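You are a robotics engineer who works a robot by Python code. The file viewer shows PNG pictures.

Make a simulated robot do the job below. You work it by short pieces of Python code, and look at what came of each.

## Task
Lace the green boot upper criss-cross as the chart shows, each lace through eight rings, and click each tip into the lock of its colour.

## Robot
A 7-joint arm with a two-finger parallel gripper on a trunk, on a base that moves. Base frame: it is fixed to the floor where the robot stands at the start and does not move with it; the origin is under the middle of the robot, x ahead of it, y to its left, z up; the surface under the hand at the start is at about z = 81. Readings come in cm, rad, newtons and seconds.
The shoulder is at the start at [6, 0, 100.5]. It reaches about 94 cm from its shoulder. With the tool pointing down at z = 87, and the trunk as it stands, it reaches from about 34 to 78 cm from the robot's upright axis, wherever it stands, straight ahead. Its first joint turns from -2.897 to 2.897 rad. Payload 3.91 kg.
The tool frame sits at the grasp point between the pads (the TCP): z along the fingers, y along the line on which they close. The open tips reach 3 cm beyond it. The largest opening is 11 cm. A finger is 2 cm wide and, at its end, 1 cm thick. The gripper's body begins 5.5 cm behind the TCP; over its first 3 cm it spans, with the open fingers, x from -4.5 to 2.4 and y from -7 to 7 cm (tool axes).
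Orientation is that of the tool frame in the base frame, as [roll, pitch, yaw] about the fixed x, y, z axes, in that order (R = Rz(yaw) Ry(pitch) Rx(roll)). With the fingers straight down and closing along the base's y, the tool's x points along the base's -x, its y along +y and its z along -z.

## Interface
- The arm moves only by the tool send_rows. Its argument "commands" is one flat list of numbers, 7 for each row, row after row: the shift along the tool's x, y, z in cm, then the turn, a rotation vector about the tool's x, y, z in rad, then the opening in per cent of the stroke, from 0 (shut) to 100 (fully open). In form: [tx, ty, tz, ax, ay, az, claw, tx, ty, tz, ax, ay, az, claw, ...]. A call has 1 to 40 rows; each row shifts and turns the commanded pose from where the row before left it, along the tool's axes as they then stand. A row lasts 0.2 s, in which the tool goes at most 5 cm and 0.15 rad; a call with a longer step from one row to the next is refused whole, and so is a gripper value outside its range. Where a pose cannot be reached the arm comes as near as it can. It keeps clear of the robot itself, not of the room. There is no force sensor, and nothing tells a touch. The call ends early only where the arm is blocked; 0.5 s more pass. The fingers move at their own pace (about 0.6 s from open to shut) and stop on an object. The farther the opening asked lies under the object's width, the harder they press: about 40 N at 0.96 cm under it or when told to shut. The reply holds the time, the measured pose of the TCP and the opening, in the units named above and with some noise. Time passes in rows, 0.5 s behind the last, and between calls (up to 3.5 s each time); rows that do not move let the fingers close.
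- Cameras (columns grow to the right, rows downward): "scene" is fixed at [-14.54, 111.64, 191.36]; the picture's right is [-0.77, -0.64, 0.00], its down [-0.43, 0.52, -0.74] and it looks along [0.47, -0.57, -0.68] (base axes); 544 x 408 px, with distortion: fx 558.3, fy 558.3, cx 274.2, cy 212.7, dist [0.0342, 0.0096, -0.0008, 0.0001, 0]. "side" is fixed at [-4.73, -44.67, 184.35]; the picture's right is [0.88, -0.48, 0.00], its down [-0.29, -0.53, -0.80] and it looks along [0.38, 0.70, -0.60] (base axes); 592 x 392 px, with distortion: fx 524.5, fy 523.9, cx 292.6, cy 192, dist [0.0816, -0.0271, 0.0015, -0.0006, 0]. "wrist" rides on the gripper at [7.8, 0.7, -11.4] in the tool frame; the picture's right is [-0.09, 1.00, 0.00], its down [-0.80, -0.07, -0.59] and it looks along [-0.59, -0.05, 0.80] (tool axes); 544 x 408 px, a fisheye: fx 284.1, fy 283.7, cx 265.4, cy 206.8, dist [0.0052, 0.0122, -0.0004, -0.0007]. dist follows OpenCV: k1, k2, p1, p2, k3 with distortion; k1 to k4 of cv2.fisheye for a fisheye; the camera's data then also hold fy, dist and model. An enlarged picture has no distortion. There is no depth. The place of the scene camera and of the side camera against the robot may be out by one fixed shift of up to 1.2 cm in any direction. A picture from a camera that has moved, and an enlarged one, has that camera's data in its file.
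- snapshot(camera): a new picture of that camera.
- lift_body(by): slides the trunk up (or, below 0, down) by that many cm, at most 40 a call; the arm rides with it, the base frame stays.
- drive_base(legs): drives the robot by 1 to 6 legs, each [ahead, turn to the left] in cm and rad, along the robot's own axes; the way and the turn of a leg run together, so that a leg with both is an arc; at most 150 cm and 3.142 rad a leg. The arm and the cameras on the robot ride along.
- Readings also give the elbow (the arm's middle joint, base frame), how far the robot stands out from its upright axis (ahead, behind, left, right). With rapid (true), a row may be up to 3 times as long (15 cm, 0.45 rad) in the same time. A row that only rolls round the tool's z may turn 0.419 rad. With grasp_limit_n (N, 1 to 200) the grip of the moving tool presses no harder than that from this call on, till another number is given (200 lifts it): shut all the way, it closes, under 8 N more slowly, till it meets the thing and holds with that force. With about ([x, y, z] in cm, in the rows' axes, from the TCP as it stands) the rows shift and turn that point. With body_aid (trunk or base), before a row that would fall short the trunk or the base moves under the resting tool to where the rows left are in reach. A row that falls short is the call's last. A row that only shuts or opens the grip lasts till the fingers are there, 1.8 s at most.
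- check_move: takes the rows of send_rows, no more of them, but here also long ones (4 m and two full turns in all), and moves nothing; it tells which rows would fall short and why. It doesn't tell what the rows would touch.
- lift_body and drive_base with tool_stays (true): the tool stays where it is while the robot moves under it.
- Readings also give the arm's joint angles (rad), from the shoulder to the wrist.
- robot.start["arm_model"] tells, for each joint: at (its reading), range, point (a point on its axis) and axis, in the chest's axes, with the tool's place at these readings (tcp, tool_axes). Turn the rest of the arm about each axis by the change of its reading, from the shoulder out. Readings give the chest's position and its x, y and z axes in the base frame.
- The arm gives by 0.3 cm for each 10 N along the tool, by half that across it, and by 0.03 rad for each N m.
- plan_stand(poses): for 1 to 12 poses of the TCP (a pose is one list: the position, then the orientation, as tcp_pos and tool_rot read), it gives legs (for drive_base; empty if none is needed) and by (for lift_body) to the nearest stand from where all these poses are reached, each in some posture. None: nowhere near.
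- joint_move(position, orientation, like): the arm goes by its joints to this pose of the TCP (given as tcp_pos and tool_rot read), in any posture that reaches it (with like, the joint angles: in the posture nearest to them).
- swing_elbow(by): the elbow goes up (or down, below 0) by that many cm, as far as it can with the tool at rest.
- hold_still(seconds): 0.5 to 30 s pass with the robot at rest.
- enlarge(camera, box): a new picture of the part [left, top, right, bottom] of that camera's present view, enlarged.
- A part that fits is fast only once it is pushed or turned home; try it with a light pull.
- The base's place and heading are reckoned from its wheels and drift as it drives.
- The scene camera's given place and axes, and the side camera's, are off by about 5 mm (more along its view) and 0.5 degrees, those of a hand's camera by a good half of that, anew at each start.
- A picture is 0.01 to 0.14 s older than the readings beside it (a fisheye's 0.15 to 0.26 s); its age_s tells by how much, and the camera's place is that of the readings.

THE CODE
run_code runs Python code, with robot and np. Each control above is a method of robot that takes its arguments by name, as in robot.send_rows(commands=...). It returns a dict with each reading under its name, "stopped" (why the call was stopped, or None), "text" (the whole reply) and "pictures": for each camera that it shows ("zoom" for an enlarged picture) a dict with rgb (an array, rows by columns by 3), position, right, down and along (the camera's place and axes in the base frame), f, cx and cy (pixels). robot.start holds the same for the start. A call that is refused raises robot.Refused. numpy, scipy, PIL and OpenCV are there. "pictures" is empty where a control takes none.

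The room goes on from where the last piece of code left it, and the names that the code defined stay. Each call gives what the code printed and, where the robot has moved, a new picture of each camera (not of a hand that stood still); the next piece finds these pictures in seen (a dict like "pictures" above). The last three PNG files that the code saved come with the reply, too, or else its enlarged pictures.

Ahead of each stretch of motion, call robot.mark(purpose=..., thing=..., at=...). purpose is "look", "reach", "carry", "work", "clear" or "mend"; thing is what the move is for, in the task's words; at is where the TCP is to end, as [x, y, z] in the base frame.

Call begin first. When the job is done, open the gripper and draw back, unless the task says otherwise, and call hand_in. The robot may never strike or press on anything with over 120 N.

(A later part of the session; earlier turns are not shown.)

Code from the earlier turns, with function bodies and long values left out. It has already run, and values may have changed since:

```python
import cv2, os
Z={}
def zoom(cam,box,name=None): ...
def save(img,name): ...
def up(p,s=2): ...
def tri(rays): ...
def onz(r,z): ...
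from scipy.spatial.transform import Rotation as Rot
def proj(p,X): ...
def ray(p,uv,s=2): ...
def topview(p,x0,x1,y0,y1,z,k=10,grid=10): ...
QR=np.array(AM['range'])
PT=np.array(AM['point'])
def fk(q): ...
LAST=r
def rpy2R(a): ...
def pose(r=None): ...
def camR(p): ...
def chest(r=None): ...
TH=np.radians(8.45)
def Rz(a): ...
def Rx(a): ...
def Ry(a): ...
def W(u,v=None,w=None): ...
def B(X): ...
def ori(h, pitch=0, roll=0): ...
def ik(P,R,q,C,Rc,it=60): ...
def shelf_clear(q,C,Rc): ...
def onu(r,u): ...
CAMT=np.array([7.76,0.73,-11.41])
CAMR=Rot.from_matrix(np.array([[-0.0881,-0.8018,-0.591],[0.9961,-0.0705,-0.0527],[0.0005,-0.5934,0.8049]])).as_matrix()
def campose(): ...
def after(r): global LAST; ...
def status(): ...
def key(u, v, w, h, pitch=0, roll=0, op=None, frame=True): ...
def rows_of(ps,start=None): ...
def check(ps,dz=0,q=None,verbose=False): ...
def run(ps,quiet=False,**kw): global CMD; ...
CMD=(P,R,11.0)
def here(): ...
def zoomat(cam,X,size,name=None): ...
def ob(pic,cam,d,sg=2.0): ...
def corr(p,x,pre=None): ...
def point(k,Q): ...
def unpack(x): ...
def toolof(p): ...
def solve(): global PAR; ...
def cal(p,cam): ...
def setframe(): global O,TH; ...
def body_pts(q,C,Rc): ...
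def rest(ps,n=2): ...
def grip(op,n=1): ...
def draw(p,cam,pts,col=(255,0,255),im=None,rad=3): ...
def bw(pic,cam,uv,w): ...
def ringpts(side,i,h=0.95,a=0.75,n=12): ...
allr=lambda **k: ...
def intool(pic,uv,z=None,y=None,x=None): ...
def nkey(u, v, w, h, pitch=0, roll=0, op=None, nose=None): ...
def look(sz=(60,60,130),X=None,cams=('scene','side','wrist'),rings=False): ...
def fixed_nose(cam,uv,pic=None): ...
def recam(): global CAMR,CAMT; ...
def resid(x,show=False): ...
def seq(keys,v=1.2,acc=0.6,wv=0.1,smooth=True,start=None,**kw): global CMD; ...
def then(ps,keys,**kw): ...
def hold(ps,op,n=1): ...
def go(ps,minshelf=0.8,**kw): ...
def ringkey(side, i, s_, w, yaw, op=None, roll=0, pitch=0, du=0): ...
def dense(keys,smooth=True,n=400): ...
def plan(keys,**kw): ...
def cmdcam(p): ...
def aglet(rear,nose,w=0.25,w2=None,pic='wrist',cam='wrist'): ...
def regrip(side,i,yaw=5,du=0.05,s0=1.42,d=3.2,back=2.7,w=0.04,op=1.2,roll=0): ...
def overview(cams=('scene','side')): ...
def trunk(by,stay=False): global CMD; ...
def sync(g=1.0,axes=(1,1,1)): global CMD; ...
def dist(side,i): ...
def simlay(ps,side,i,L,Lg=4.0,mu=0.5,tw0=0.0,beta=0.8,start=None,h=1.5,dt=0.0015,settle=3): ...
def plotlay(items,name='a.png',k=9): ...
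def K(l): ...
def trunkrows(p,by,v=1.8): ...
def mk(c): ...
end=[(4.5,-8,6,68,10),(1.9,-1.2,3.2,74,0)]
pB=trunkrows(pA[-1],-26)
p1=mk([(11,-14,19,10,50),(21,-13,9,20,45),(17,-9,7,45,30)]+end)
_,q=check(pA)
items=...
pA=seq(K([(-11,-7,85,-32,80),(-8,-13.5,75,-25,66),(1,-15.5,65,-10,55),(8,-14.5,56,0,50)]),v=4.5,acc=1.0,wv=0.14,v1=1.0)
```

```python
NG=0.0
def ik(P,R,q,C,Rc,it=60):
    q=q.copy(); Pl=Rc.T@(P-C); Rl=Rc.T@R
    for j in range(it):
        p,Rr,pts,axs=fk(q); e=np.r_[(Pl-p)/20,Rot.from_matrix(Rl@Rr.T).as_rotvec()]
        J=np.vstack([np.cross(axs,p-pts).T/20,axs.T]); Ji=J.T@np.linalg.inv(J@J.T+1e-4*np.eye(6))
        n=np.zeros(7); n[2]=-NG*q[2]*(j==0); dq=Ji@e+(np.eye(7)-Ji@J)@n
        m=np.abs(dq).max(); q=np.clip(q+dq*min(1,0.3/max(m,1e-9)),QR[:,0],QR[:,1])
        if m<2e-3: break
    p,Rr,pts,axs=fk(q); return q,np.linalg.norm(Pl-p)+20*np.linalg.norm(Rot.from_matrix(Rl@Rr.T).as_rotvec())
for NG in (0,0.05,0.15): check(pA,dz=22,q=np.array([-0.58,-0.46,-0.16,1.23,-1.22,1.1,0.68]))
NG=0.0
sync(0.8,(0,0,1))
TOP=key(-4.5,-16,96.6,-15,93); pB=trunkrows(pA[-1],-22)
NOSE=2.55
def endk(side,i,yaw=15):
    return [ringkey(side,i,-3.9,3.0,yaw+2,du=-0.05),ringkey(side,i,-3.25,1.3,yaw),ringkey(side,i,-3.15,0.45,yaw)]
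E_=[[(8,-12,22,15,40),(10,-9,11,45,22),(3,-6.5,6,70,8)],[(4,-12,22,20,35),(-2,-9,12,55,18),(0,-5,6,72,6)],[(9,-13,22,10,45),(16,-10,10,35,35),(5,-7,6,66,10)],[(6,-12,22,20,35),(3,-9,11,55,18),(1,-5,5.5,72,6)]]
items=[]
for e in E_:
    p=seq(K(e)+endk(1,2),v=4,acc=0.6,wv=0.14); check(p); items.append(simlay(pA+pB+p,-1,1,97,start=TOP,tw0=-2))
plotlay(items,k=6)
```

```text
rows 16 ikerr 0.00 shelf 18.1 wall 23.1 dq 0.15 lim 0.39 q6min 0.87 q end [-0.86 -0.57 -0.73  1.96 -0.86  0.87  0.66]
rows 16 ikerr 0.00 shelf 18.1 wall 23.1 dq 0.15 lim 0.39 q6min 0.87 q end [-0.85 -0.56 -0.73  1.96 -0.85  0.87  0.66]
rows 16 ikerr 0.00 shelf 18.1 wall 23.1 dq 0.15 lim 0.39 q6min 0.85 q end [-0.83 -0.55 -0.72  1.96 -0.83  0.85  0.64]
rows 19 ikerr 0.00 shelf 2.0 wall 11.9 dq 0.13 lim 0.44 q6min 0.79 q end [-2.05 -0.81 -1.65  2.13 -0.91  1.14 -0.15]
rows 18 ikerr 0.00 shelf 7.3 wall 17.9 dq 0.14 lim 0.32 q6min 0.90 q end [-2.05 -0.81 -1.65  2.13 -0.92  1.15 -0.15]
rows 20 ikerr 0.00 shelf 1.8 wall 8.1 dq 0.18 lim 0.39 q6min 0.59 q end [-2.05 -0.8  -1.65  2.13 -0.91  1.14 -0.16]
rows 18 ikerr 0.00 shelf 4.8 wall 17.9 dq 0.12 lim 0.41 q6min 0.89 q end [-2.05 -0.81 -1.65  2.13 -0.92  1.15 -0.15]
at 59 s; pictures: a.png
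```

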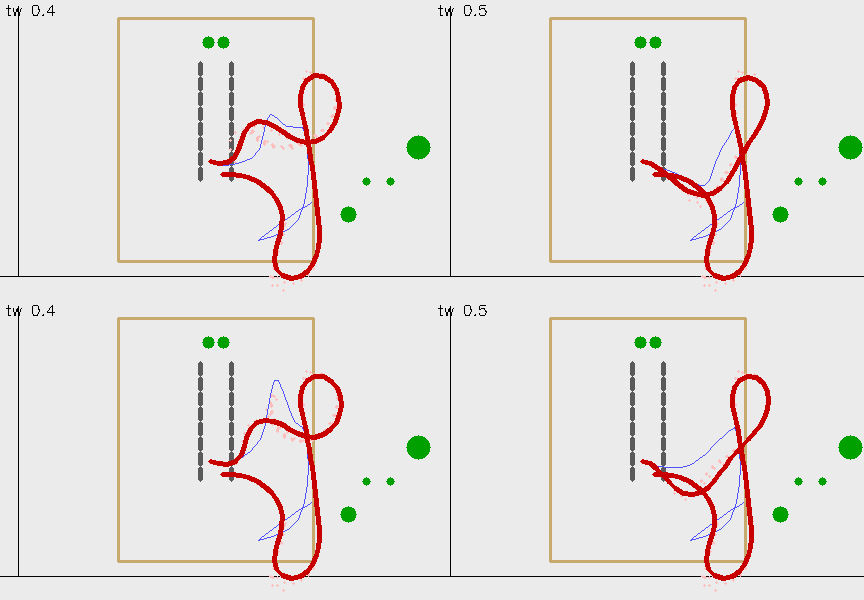

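```python
def nominal(k,dz=0):
    global NG
    C,Rc=chest(); C=C+[0,0,dz]; wr=Rc.T@(k[0]-20.5*k[1][:,2]-C)-PT[1]; a=-np.arctan2(wr[1],wr[0])
    best=None
    for q7 in (0,1.5,-1.5):
        q=np.array([a,0.2,0,1.7,0,1.0,q7]); NG=0.5
        for _ in range(8): q,e=ik(k[0],k[1],q,C,Rc)
        NG=0.0
        if e<0.05 and q[5]>0 and (best is None or abs(q[6])<abs(best[6])): best=q
    return best
def jpath(q1,q2,n=10,dz=0):
    C,Rc=chest(); C=C+[0,0,dz]; out=[]; cl=[]
    for t in np.linspace(0,1,n+1)[1:]:
        q=q1+(q2-q1)*(3*t*t-2*t**3); p,R,_,_=fk(q); out.append((C+Rc@p,Rc@R,CMD[2])); cl.append(shelf_clear(q,C,Rc)[0])
    return out,min(cl)
kk=key(7,-14,16,25,30); qt=nominal(kk); pj,cl=jpath(np.array(LAST['joint angles']),qt); print(qt,cl); print(np.array([B(p[0]+3*p[1][:,2]) for p in pj]))
E_=[[(4,-14,8,55,15),(0.5,-9,4.5,72,4)],[(8,-14,8,55,15),(1.5,-10,4.5,72,4)],[(2,-14,8,55,15),(0,-9,4.5,72,4)],[(6,-12,8,55,15),(1,-8,4.5,72,4)]]
items=[]
for e in E_:
    p=seq(K(e)+endk(1,2),v=3,acc=0.6,wv=0.14,start=pj[-1]); check(p,q=qt); items.append(simlay(pA+pB+pj+[pj[-1]]*2+p,-1,1,97,start=TOP,tw0=-2))
plotlay(items,k=6)
```

```text
[ 0.5  -0.09 -0.    2.12  0.46  0.73 -0.93] 4.52122778222328
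[[  7.65 -14.41  34.06]
 [  6.56 -14.01  33.32]
 [  5.39 -13.33  31.85]
 [  4.6  -12.52  29.56]
 [  4.43 -11.91  26.61]
 [  4.81 -11.78  23.41]
 [  5.51 -12.18  20.43]
 [  6.24 -12.93  18.06]
 [  6.79 -13.68  16.54]
 [  7.   -14.    16.  ]]
rows 15 ikerr 0.00 shelf 4.7 wall 16.5 dq 0.11 lim 0.38 q6min 0.74 q end [ 0.17  0.24  0.19  2.13 -0.06  0.78 -0.95]
rows 15 ikerr 0.00 shelf 3.4 wall 12.5 dq 0.11 lim 0.41 q6min 0.74 q end [ 0.15  0.24  0.17  2.13 -0.06  0.78 -0.95]
rows 15 ikerr 0.00 shelf 5.7 wall 17.9 dq 0.11 lim 0.36 q6min 0.74 q end [ 0.17  0.24  0.19  2.13 -0.07  0.78 -0.95]
rows 14 ikerr 0.00 shelf 4.1 wall 14.6 dq 0.11 lim 0.40 q6min 0.74 q end [ 0.16  0.24  0.19  2.13 -0.06  0.78 -0.95]
at 59 s; pictures: a.png
```

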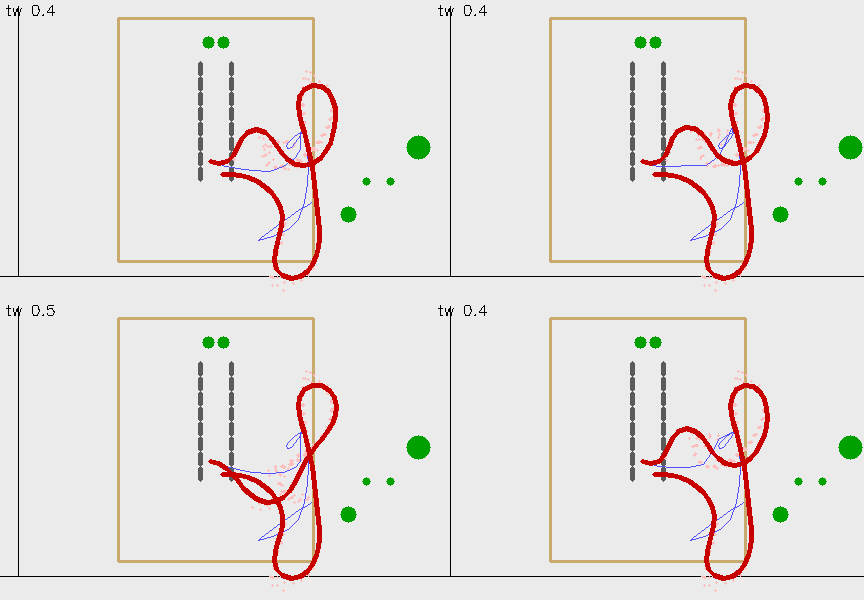

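```python
def jmove(k,like):
    global CMD
    r=robot.joint_move(position=[float(x) for x in k[0]],orientation=[float(x) for x in Rot.from_matrix(k[1]).as_euler('xyz')],like=[float(x) for x in like])
    CMD=(k[0],k[1],CMD[2]); after(r); status()
jmove(kk,qt)
def comp(name='a.png',boxes=None,X=None,sz=(110,120),wr=None):
    ims=[]
    for cam,s_ in zip(('scene','side'),sz):
        p=zoomat(cam,X,s_,cam); ims.append(cv2.resize(p['rgb'],None,fx=1,fy=1)[:392])
    save(np.hstack(ims),name)
p=seq(K([(4,-14,8,55,15),(0.5,-9,4.5,72,4)])+[ringkey(1,2,-3.9,2.6,17,du=-0.3)],v=3,acc=0.6,wv=0.14)
go(rest(p,1)); save(up(zoomat('scene',W(3,-7,1),100,'scene')),'a.png'); save(up(zoomat('side',W(3,-7,1),100,'side')),'b.png'); save(up(zoomat('wrist',W(1.5,-2,1),200,'wrist')),'c.png')
```

```text
t 62.1 stop None tipB [  6.97 -14.11  15.92] err [-0.05 -0.1  -0.08] rd [-0.02 -0.04  0.02] rot err [0.005, -0.004, -0.001] w 0.42 q [ 0.46 -0.09 -0.04  2.12  0.46  0.72 -0.93] chest z 91.49 shelf [ 5.7 18. ]
rows 15 ikerr 0.00 shelf 4.7 wall 16.5 dq 0.10 lim 0.38 q6min 0.74 q end [ 0.14  0.19  0.14  2.13 -0.03  0.83 -0.96]
t 65.2 stop None tipB [ 1.08 -1.19  2.68] err [ 0.02 -0.08  0.08] rd [-0.21 -0.07 -0.1 ] rot err [-0.001, -0.008, 0.004] w 0.42 q [ 0.13  0.18  0.13  2.13 -0.02  0.82 -0.96] chest z 91.49 shelf [ 8.  18.5]
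at 65 s; pictures: scene, wrist, side, a.png, b.png, c.png
```

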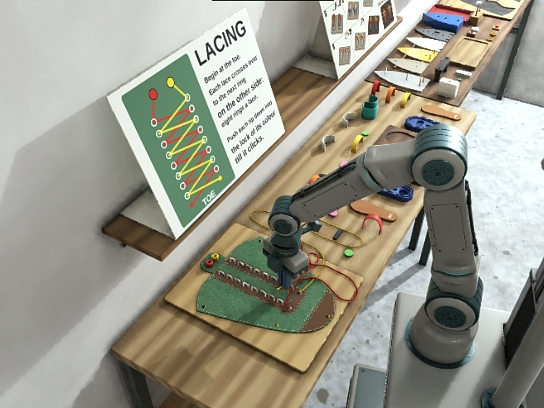

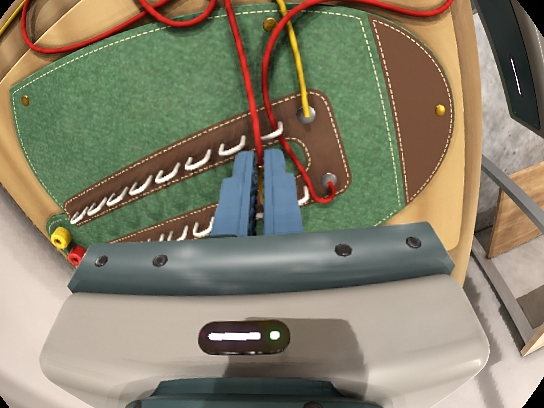

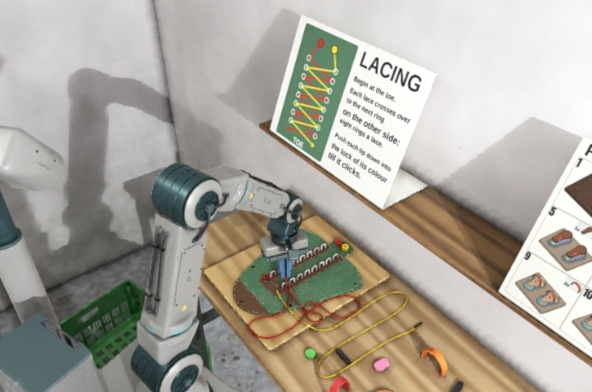

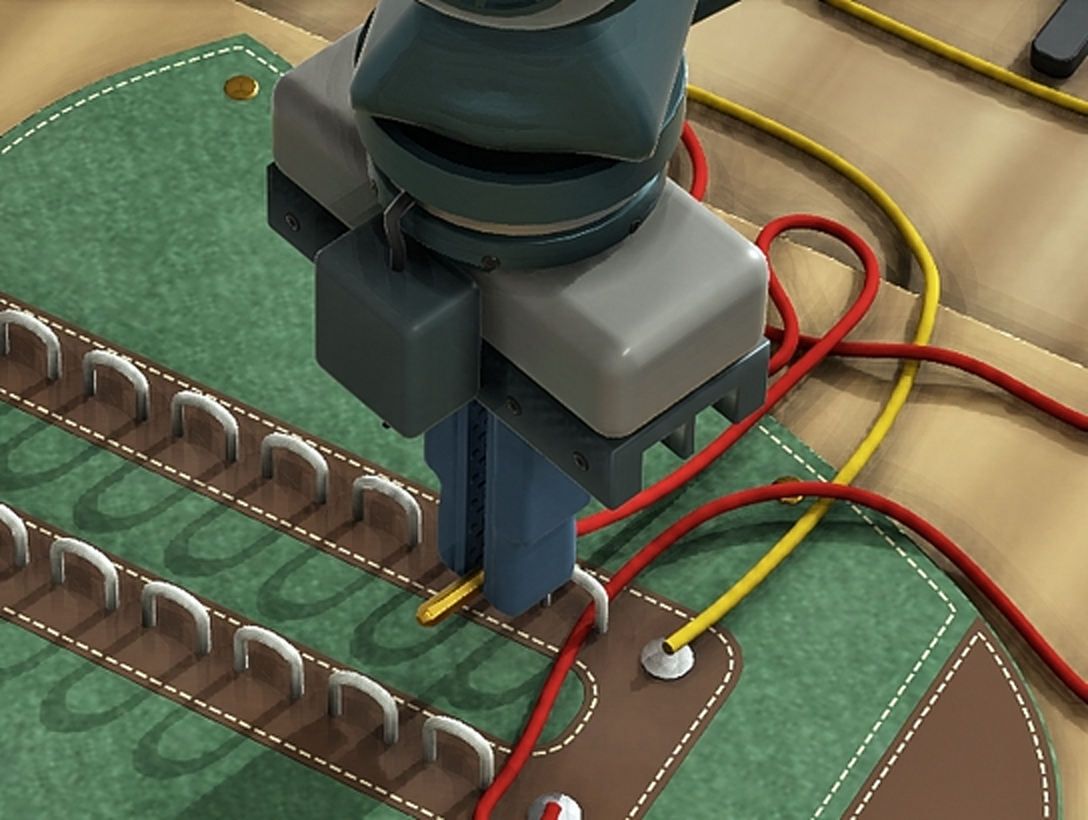

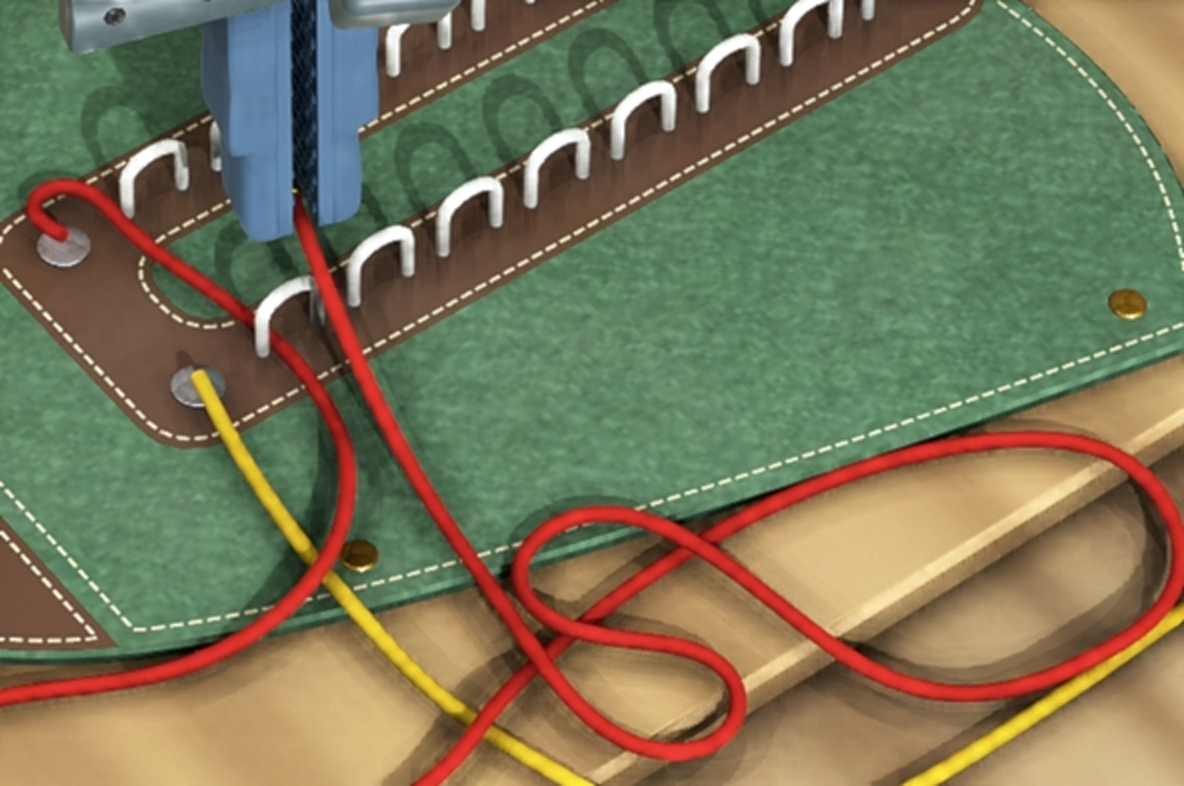

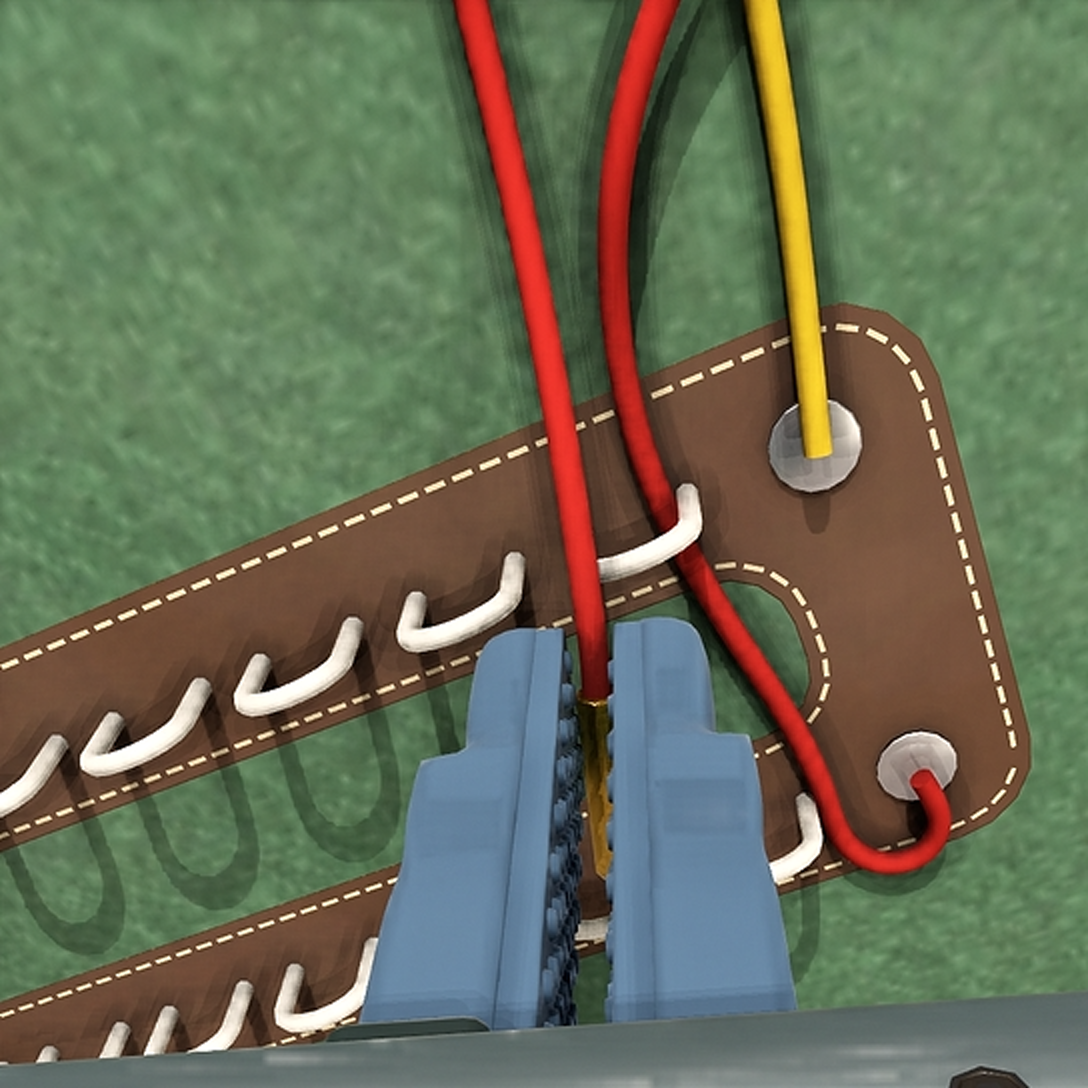

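```python
fixed_nose('scene',(424,614)); fixed_nose('scene',(480,580)); print(intool('wrist',(594,702),z=2.52))
def small(name,cams=('scene','side','wrist'),X=None,sz=(50,50,120)):
    ims=[]
    for cam,s_ in zip(('scene','side','wrist'),sz):
        if cam in cams:
            p=zoomat(cam,X,s_,cam); im=np.zeros((544,p['rgb'].shape[1],3),np.uint8); im[:p['rgb'].shape[0]]=p['rgb']; ims.append(im)
    return ims
def look2(X,sz=(60,60,120)):
    a=zoomat('scene',X,sz[0],'scene')['rgb']; b=zoomat('side',X,sz[1],'side')['rgb']; c=zoomat('wrist',X,sz[2],'wrist')
    im=np.zeros((410,544+592,3),np.uint8); im[:a.shape[0],:544]=a; im[:b.shape[0],544:]=b; save(im,'a.png'); save(up(c)[:,:],'c.png')
def thread(side,i,yaw0=14,yaw=8,sin=-1.38,wrel=0.08,roll=0,hoproll=0,hop=2.25,first=True):
    k=lambda s_,w_,y,o=None,r_=roll: ringkey(side,i,s_,w_,y,op=o,roll=r_)
    ps=seq(([k(-3.3,1.4,yaw0)] if first else [])+[k(-3.1,0.55,yaw0),k(-2.3,0.45,(yaw0+yaw)/2),k(sin,wrel,yaw)],v=0.9,acc=0.4)
    ps=hold(rest(ps,1),0.95)
    ps=then(ps,[k(sin-0.15,1.0,yaw,None,(roll+hoproll)/2),k(-1.35,hop,yaw,None,hoproll),k(0,hop+0.1,yaw-2,1.25,hoproll),k(1.5,hop-0.1,yaw-3,1.25,hoproll)],v=1.2,acc=0.6)
    return rest(ps)
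robot.mark(purpose='work',thing='red lace tip through left ring 2',at=[float(x) for x in ringkey(1,2,-1.38,0.08,8)[0]])
go(thread(1,2)); look2(W(2.5,1.5,0.5),(70,70,150))
```

```text
tool [-2.39  0.    2.63] boot [1.75 1.15 2.97]
tool [-0.69  0.    2.83] boot [ 1.26 -0.48  2.77]
[ 0.18 -0.    2.52]
rows 16 ikerr 0.00 shelf 6.4 wall 17.5 dq 0.03 lim 0.44 q6min 0.78 q end [ 0.07  0.27  0.19  2.03 -0.07  0.85 -1.03]
t 68.7 stop None tipB [2.69 4.21 2.22] err [0.06 0.14 0.07] rd [0.06 0.11 0.08] rot err [0.0, 0.004, 0.001] w 1.25 q [ 0.07  0.27  0.19  2.03 -0.07  0.85 -1.02] chest z 91.49 shelf [ 6.3 17.4]
at 69 s; pictures: scene, wrist, side, a.png, c.png
```

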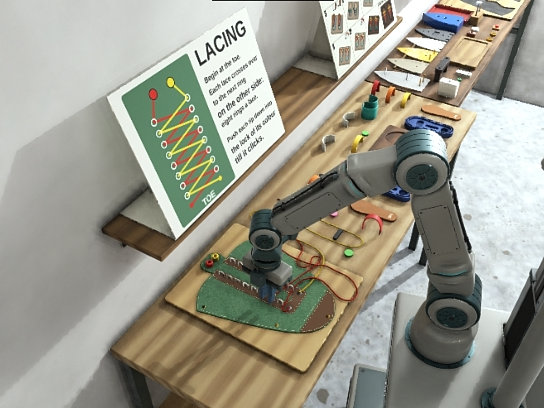

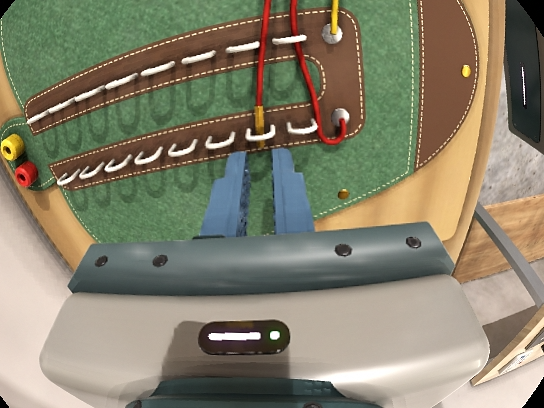

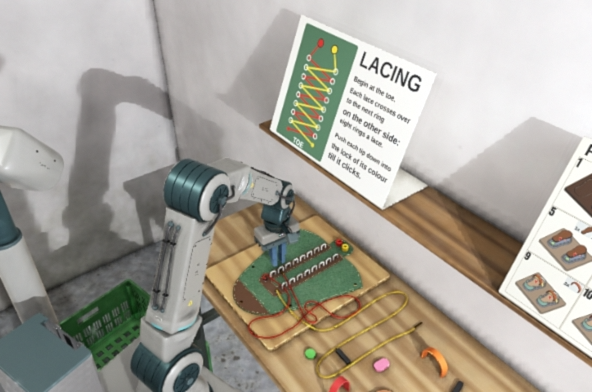

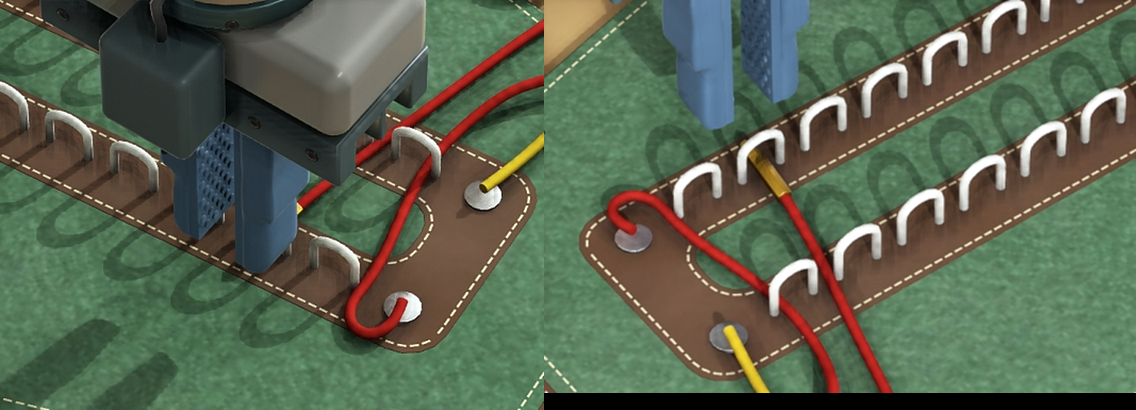

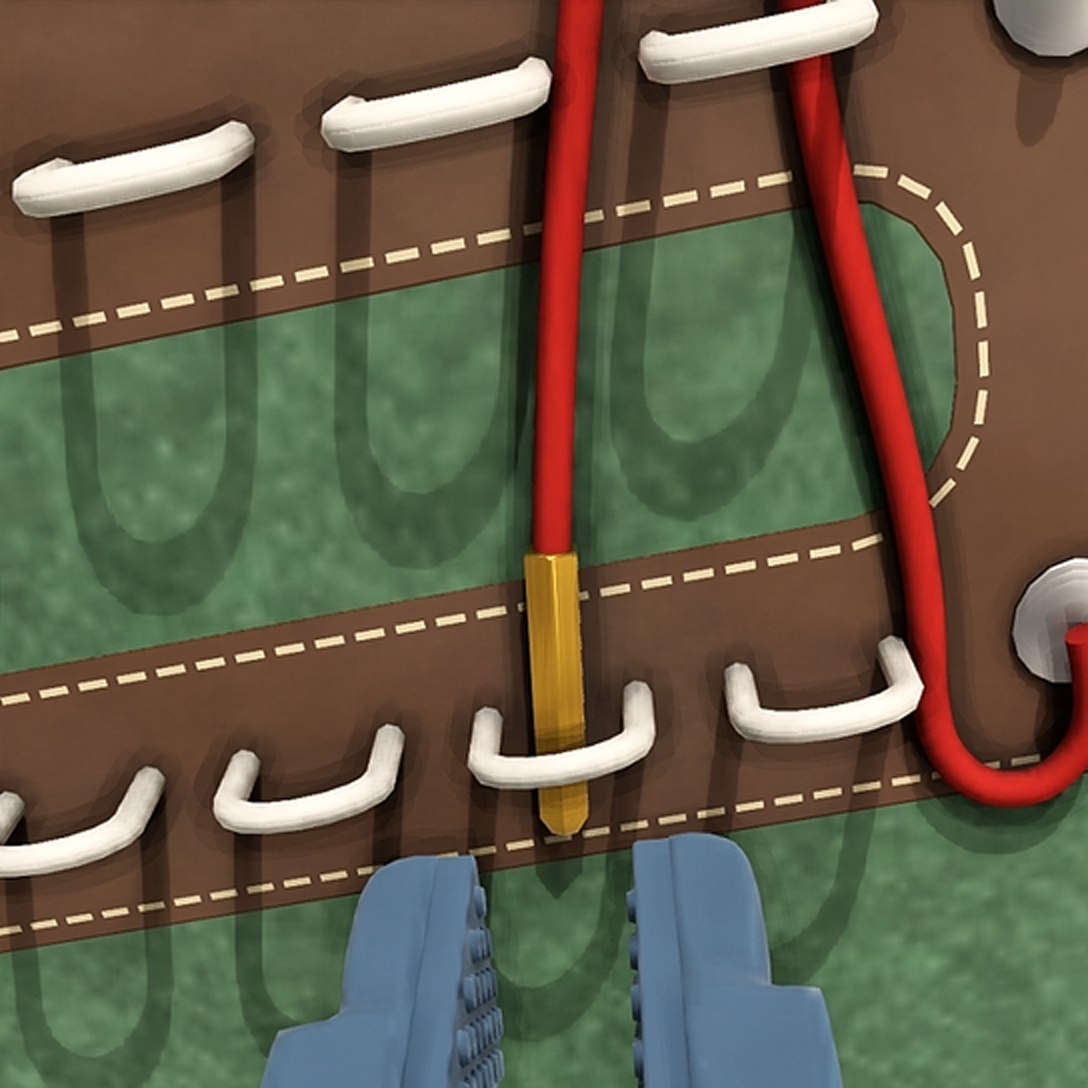

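```python
def cmdonly(p):
    q=dict(p); P,R=CMD[:2]; Rc=R@CAMR; q.update(position=P+R@CAMT,right=Rc[:,0],down=Rc[:,1],along=Rc[:,2]); return q
def ringfit(pic='wrist',near=None,apply=0.0):
    # shift of the true hand from the commanded one, from the rings in a wrist picture
    global CMD
    p=cal(cmdonly(Z[pic]),'wrist'); im=Z[pic]['rgb'].astype(np.float32); m=cv2.GaussianBlur(np.clip(im.min(2)-1.0*(im.max(2)-im.min(2)),40,130),(0,0),2.0)
    tip=B(CMD[0]); pts=np.vstack([ringpts(s_,i,h=0.9)[1:-1] for s_ in(1,-1) for i in range(1,9) if abs((i-1)*2.5-tip[0])<5.5]); uv=proj(p,pts)
    pts=pts[(uv>12).all(1)&(uv<532).all(1)]; best=[]
    for du in np.arange(-0.4,0.41,0.025):
        for dv in np.arange(-0.4,0.41,0.025):
            uv=proj(p,pts-Rz(TH)@np.array([du,dv,0])).astype(np.float32); best.append((cv2.remap(m,uv[None,:,0],uv[None,:,1],cv2.INTER_LINEAR).mean(),du,dv))
    best=np.array(best); top=best[best[:,0]>best[:,0].max()-1.5]; d=top[:,1:].mean(0); print('hand offset',d,'score %.0f n %d'%(best[:,0].max(),len(pts)))
    Z[pic+'_fit']=dict(cmdonly(Z[pic]),position=cmdonly(Z[pic])['position']+Rz(TH)@np.r_[d,0])
    CMD=(CMD[0]+apply*(Rz(TH)@np.r_[d,0]),CMD[1],CMD[2]); return d
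def aglet(rear,nose,side,i,w=0.25,w2=None):
    p=Z['wrist_fit']; a=bw(p,'wrist',rear,w); b=bw(p,'wrist',nose,w if w2 is None else w2); d=b-a
    yaw=np.degrees(np.arctan2(d[0],abs(d[1]))); uc=a[0]+d[0]*(side*2.595-a[1])/d[1]-(i-1)*2.495
    print('rear',a,'nose',b,'len %.2f yaw %.1f du %.2f out %.2f'%(np.linalg.norm(d),yaw,uc,abs(b[1])-2.595)); return yaw,uc,abs(b[1])-2.595
ringfit(apply=0.8); y,uc,out=aglet((551,548),(564,824),1,2)
```

```text
hand offset [ 0.11 -0.02] score 130 n 106
rear [2.3  1.04 0.25] nose [2.69 3.75 0.25] len 2.73 yaw 8.0 du 0.03 out 1.16
at 69 s; pictures: none, as the robot has not moved
```

```python
def regrip2(side,i,y,uc,out,s0=1.34,yaw=None,w=0.04,roll=0,sf=1.8,xr=-0.15):
    yaw=float(np.clip(y,-5,5)) if yaw is None else yaw
    du=uc+0.8*(np.tan(np.radians(y))-np.tan(np.radians(yaw))); back=s0-out+2.72-xr
    return regrip(side,i,yaw=yaw,du=du,s0=s0,d=sf-s0+back,back=back,w=w,roll=roll)
def inhand(show=True):
    P,R=CMD[:2]; p=zoomat('wrist',P+2.75*R[:,2]-1*R[:,0],90,'wrist'); q=dict(p); Pt,Rt=toolof(p); c=cal(p,'wrist')
    xs=np.arange(1.2,-3.6,-0.02); im=p['rgb'].astype(np.float32)
    uv=proj(c,np.array([Pt+Rt@np.array([x,-0.06,2.58]) for x in xs])).astype(np.float32); col=cv2.remap(im,uv[None,:,0],uv[None,:,1],cv2.INTER_LINEAR)[0]
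    return p,xs,col
def showhand(name='c.png'):
    p,xs,col=inhand(); Pt,Rt=toolof(p); im=up(p).copy(); c=cal(p,'wrist')
    for x in (1,0.5,0,-0.5,-1,-2,-2.5,-3):
        u=proj(c,Pt+Rt@np.array([x,-0.45,2.55]))*2+.5; u2=proj(c,Pt+Rt@np.array([x,-0.25,2.55]))*2+.5
        cv2.line(im,(int(u[0]),int(u[1])),(int(u2[0]),int(u2[1])),(0,255,255),1); cv2.putText(im,'%g'%x,(int(u[0])-45,int(u[1])+4),0,0.5,(0,255,255))
    save(im[60:1000,300:760],name)
robot.mark(purpose='work',thing='red lace tip out of left ring 2',at=[float(x) for x in ringkey(1,2,1.8,0.04,5)[0]])
go(regrip2(1,2,y,uc,out)); showhand()
```

```text
rows 18 ikerr 0.00 shelf 6.7 wall 17.1 dq 0.03 lim 0.51 q6min 0.79 q end [ 0.06  0.31  0.19  2.05 -0.08  0.79 -1.01]
t 74.4 stop None tipB [2.7  4.41 0.07] err [-0.03  0.02  0.03] rd [-0.18 -0.07  0.04] rot err [0.001, -0.002, -0.0] w 0.47 q [ 0.06  0.3   0.19  2.05 -0.08  0.79 -1.01] chest z 91.49 shelf [ 7.5 17.5]
at 74 s; pictures: scene, wrist, side, c.png
```

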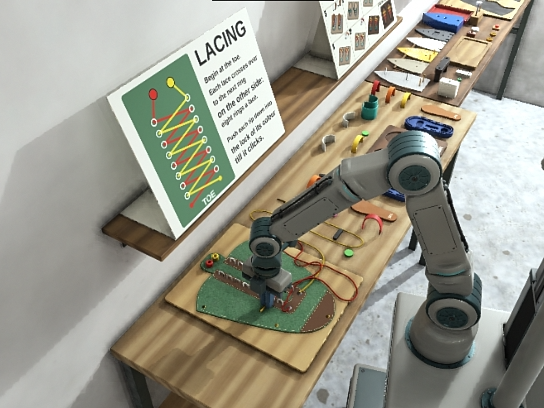

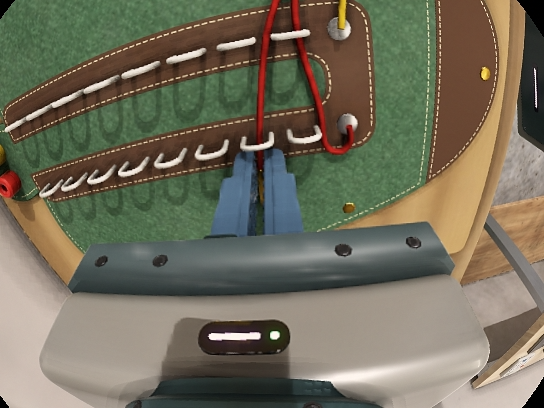

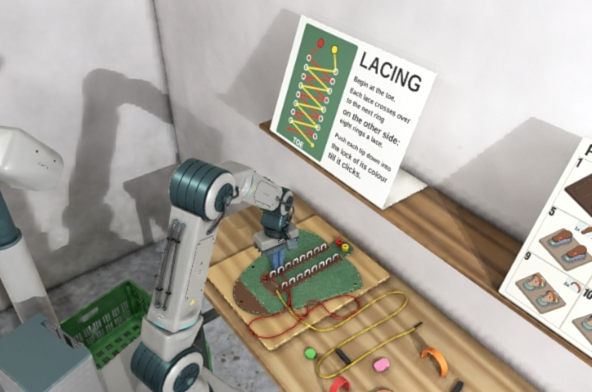

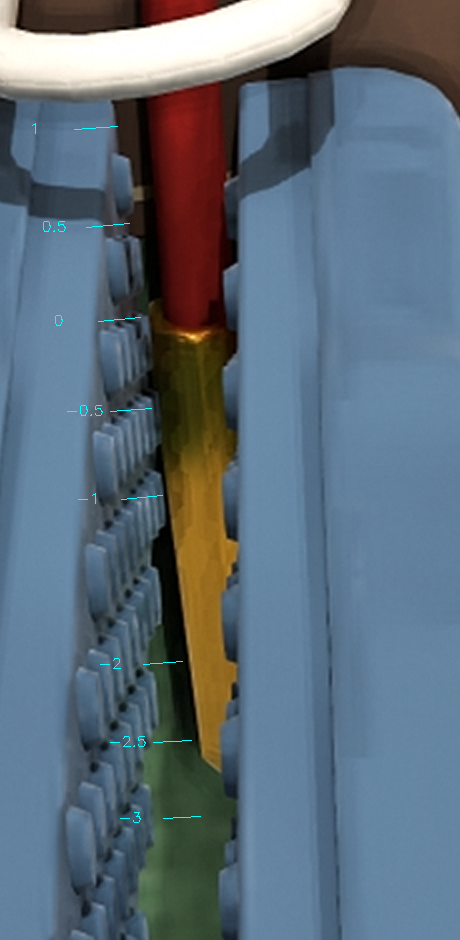

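```python
NOSE=2.84
ps=seq(K([(2.9,8,1.2,85,5),(2,15,7,80,18),(-1,23,22,68,35),(-5,25,50,55,68),(-7,22,81,48,108)]),v=4.6,acc=0.9,wv=0.14,v1=0.8)
res,q=check(ps); print(robot.check_move(commands=rows_of(ps))['text'])
robot.mark(purpose='work',thing='pull red lace through left ring 2',at=[float(x) for x in ps[-1][0]])
go(rest(ps,1)); print(dist(1,2))
def look3(X,sz=(70,70)):
    a=zoomat('scene',X,sz[0],'scene')['rgb']; b=zoomat('side',X,sz[1],'side')['rgb']
    im=np.zeros((410,544+592,3),np.uint8); im[:a.shape[0],:544]=a; im[:b.shape[0],544:]=b; save(im,'a.png')
look3(W(1,-2,0))
```

```text
rows 23 ikerr 0.00 shelf 6.2 wall 17.3 dq 0.11 lim 0.53 q6min 0.42 q end [ 0.28 -0.19  0.58  1.02  0.53  0.42 -0.31]
every row is in reach
rows 24 ikerr 0.00 shelf 6.2 wall 17.3 dq 0.11 lim 0.53 q6min 0.42 q end [ 0.28 -0.19  0.58  1.02  0.53  0.42 -0.31]
t 79.7 stop None tipB [-6.84 21.94 81.09] err [ 0.16 -0.06  0.09] rd [ 0.06 -0.05  0.19] rot err [0.0, 0.001, -0.001] w 0.47 q [ 0.24 -0.18  0.56  1.01  0.49  0.42 -0.29] chest z 91.47 shelf [32.6 34.2]
82.47738308902218
at 80 s; pictures: scene, wrist, side, a.png
```

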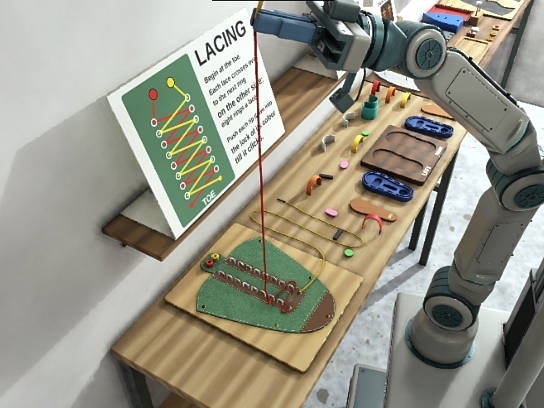

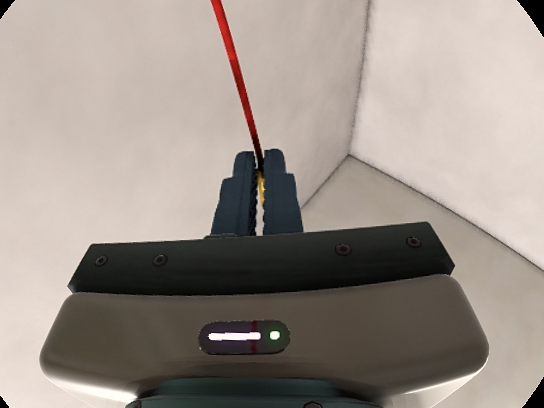

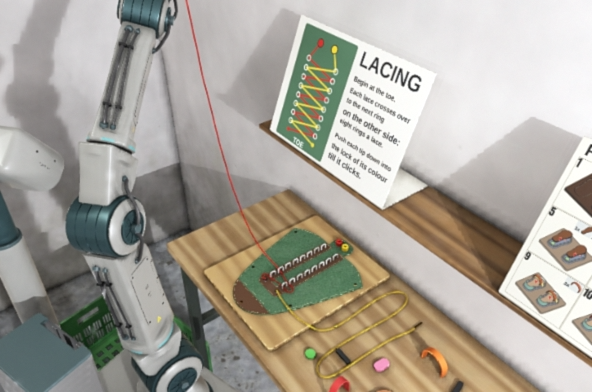

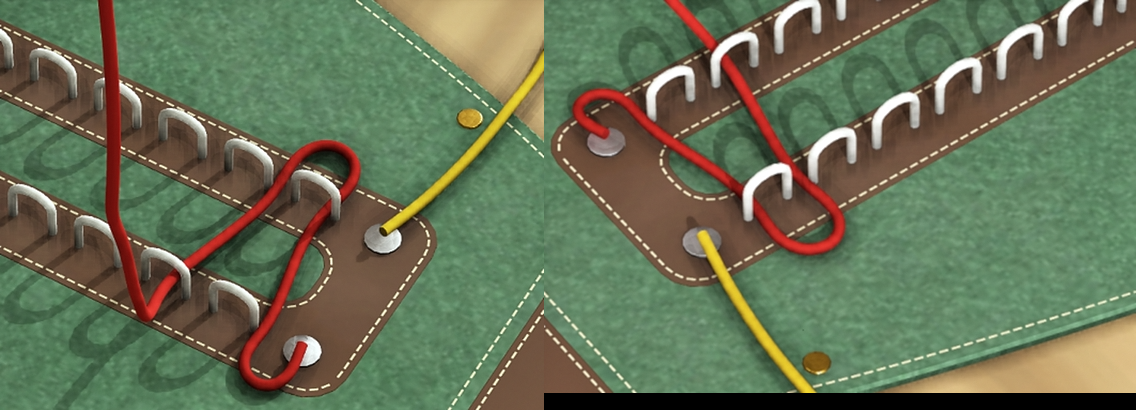

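```python
go(rest(seq([key(-7,21,86.3,46,112)],v=2,acc=0.6))); print(dist(1,2)); look3(W(1,0,0))
```

```text
rows 7 ikerr 0.00 shelf 32.8 wall 34.2 dq 0.13 lim 0.69 q6min 0.42 q end [ 0.46 -0.05  0.93  0.73  0.03  0.49  0.02]
t 82.1 stop None tipB [-6.97 21.01 86.19] err [ 0.03  0.01 -0.1 ] rd [ 0.02  0.01 -0.04] rot err [0.001, 0.001, 0.003] w 0.47 q [ 0.44 -0.04  0.92  0.73  0.02  0.49  0.03] chest z 91.47 shelf [34.2 34.4]
87.37721935047982
at 83 s; pictures: scene, wrist, side, a.png
```

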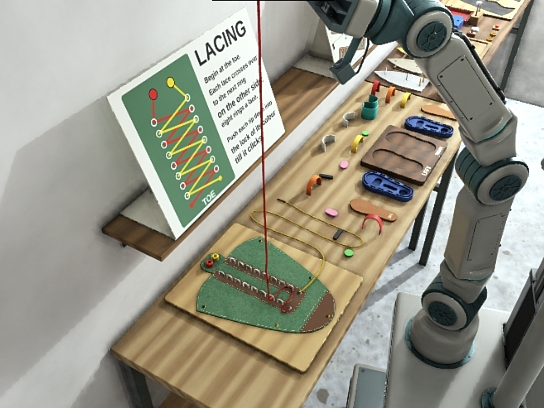

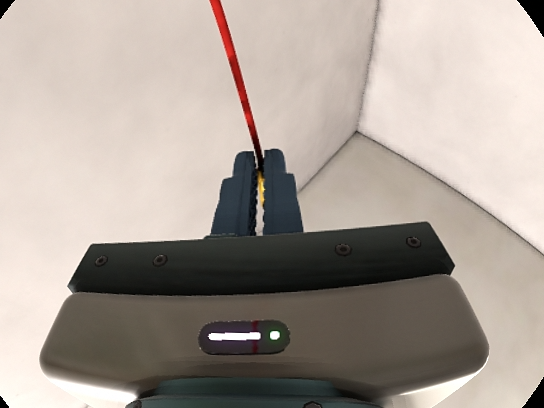

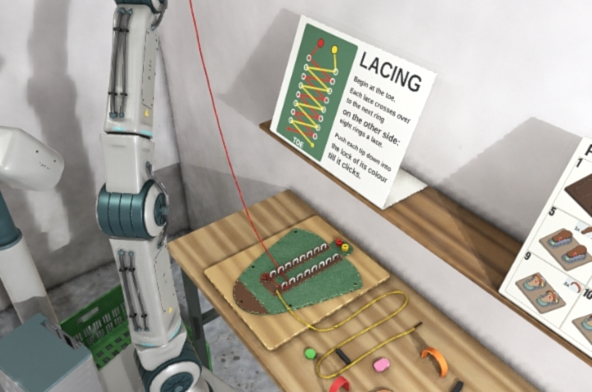

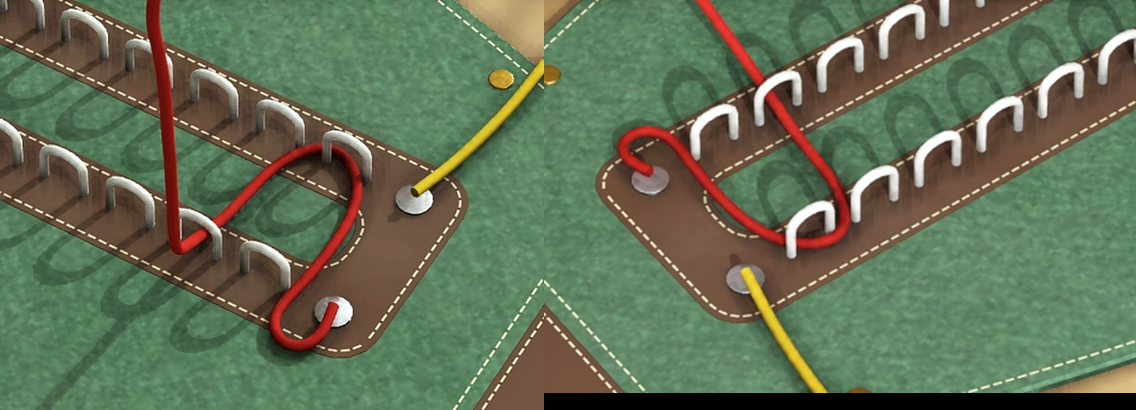

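```python
def hover(side,i): return ringkey(side,i,-3.9,2.6,16,du=-0.1)
p0=seq([key(-7.5,20,87.7,46,113)],v=2,acc=0.8,v1=0.8)
def layL(c,i,start): return seq(K(c)+[hover(-1,i)],v=4.5,acc=0.9,wv=0.145,start=start)
c1=[(-9,15,77,42,100),(-8,24,63,42,80),(2,28,48,35,62),(7,26,33,20,48),(12,20,18,0,35),(8,14,8,-40,18),(2.5,9,4.5,-72,4)]
c2=[(-8,14,78,42,100),(-6,23,65,42,80),(3,27,50,35,62),(8,26,33,20,50),(15,22,15,0,35),(9,15,7,-40,18),(2.5,9,4.5,-72,4)]
ps1=layL(c1,3,p0[-1]); ps2=layL(c2,3,p0[-1]); check(p0+ps1); check(p0+ps2)
plotlay([simlay(ps1,1,2,89,start=p0[-1],mu=1.0,Lg=3.6),simlay(ps2,1,2,89,start=p0[-1],mu=1.0,Lg=3.6)],k=6)
```

```text
rows 35 ikerr 0.00 shelf 2.3 wall 13.8 dq 0.31 lim 0.54 q6min 0.50 q end [ 2.09 -0.69  1.75  2.02  0.77  1.12  0.9 ]
rows 36 ikerr 0.00 shelf 0.9 wall 12.1 dq 0.30 lim 0.54 q6min 0.50 q end [ 2.11 -0.64  1.8   2.02  0.72  1.08  0.94]
at 83 s; pictures: a.png
```

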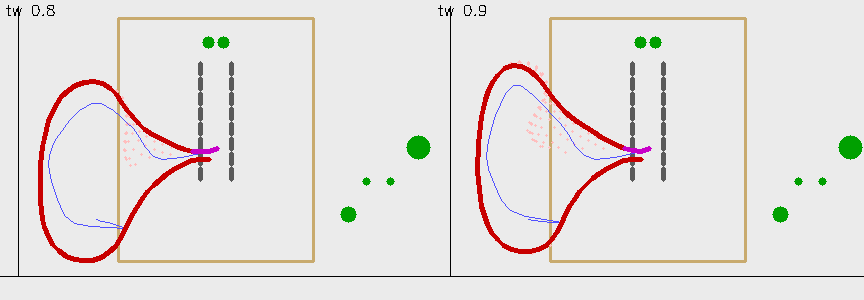

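```python
k1=key(-9,15,76,40,85); q1=nominal(k1); _,qa=check(p0); pj,cl=jpath(qa,q1); print(q1,cl,np.array([B(p[0]+3*p[1][:,2]) for p in pj[::2]]))
c1=[(-7,24,62,45,62),(2,28,48,38,50),(6.5,26,33,22,45),(11,20,17,0,35),(8,14,8,-40,18),(2.5,9,4.5,-72,4)]
ps1=layL(c1,3,pj[-1]); res,q=check(ps1,q=q1)
plotlay([simlay(pj+[pj[-1]]*2+ps1,1,2,89,start=p0[-1],mu=1.0,Lg=3.6)],k=5)
```

```text
rows 2 ikerr 0.00 shelf 34.5 wall 34.5 dq 0.07 lim 0.61 q6min 0.50 q end [ 0.43 -0.01  0.98  0.65 -0.09  0.53  0.07]
[-0.2  -0.2   0.22  0.86 -0.01  0.99  0.05] 34.993230155203726 [[-7.56 20.19 87.32]
 [-7.98 20.87 84.88]
 [-8.57 20.18 81.51]
 [-8.95 17.75 78.38]
 [-9.01 15.39 76.31]]
rows 30 ikerr 0.00 shelf 3.3 wall 13.8 dq 0.14 lim 0.54 q6min 0.82 q end [ 0.04  0.26  0.07  2.02 -0.02  0.86  1.63]
at 83 s; pictures: a.png
```

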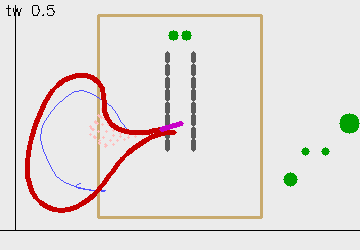

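```python
go(p0)
robot.mark(purpose='carry',thing='red lace tip to right ring 3',at=[float(x) for x in hover(-1,3)[0]])
jmove(k1,q1)
ps=layL(c1,3,CMD); go(rest(ps,1))
def look4(X,sz=(110,110,200),s=1.5):
    a=zoomat('scene',X,sz[0],'scene')['rgb']; b=zoomat('side',X,sz[1],'side')['rgb']; c=zoomat('wrist',X,sz[2],'wrist')
    im=np.zeros((410,544+592,3),np.uint8); im[:a.shape[0],:544]=a; im[:b.shape[0],544:]=b; save(im,'a.png'); save(cv2.resize(c['rgb'],None,fx=s,fy=s,interpolation=cv2.INTER_CUBIC),'c.png')
look4(W(4,1.5,1.5),(80,80,170))
```

```text
rows 2 ikerr 0.00 shelf 34.5 wall 34.5 dq 0.07 lim 0.61 q6min 0.50 q end [ 0.43 -0.01  0.98  0.65 -0.09  0.53  0.07]
t 84.5 stop None tipB [-7.5  20.01 87.58] err [-0.    0.01 -0.1 ] rd [ 0.01 -0.07 -0.14] rot err [-0.001, 0.006, -0.001] w 0.47 q [ 0.42 -0.01  0.96  0.65 -0.07  0.53  0.05] chest z 91.47 shelf [35.  34.8]
t 86.4 stop None tipB [-9.01 15.   75.99] err [-0.01 -0.01 -0.01] rd [-0.06 -0.07 -0.  ] rot err [-0.003, 0.002, -0.003] w 0.47 q [-0.2  -0.2   0.22  0.86 -0.01  0.99  0.05] chest z 91.44 shelf [36.5 38.3]
rows 31 ikerr 0.00 shelf 3.3 wall 13.7 dq 0.14 lim 0.54 q6min 0.82 q end [ 0.05  0.26  0.08  2.02 -0.03  0.86  1.64]
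t 93.3 stop None tipB [3.67 1.15 2.64] err [-0.14  0.01  0.04] rd [-0.1   0.07 -0.06] rot err [0.001, -0.003, 0.001] w 0.47 q [ 0.    0.26  0.03  2.02 -0.01  0.86  1.62] chest z 91.45 shelf [ 5.3 15.7]
at 93 s; pictures: scene, wrist, side, a.png, c.png
```

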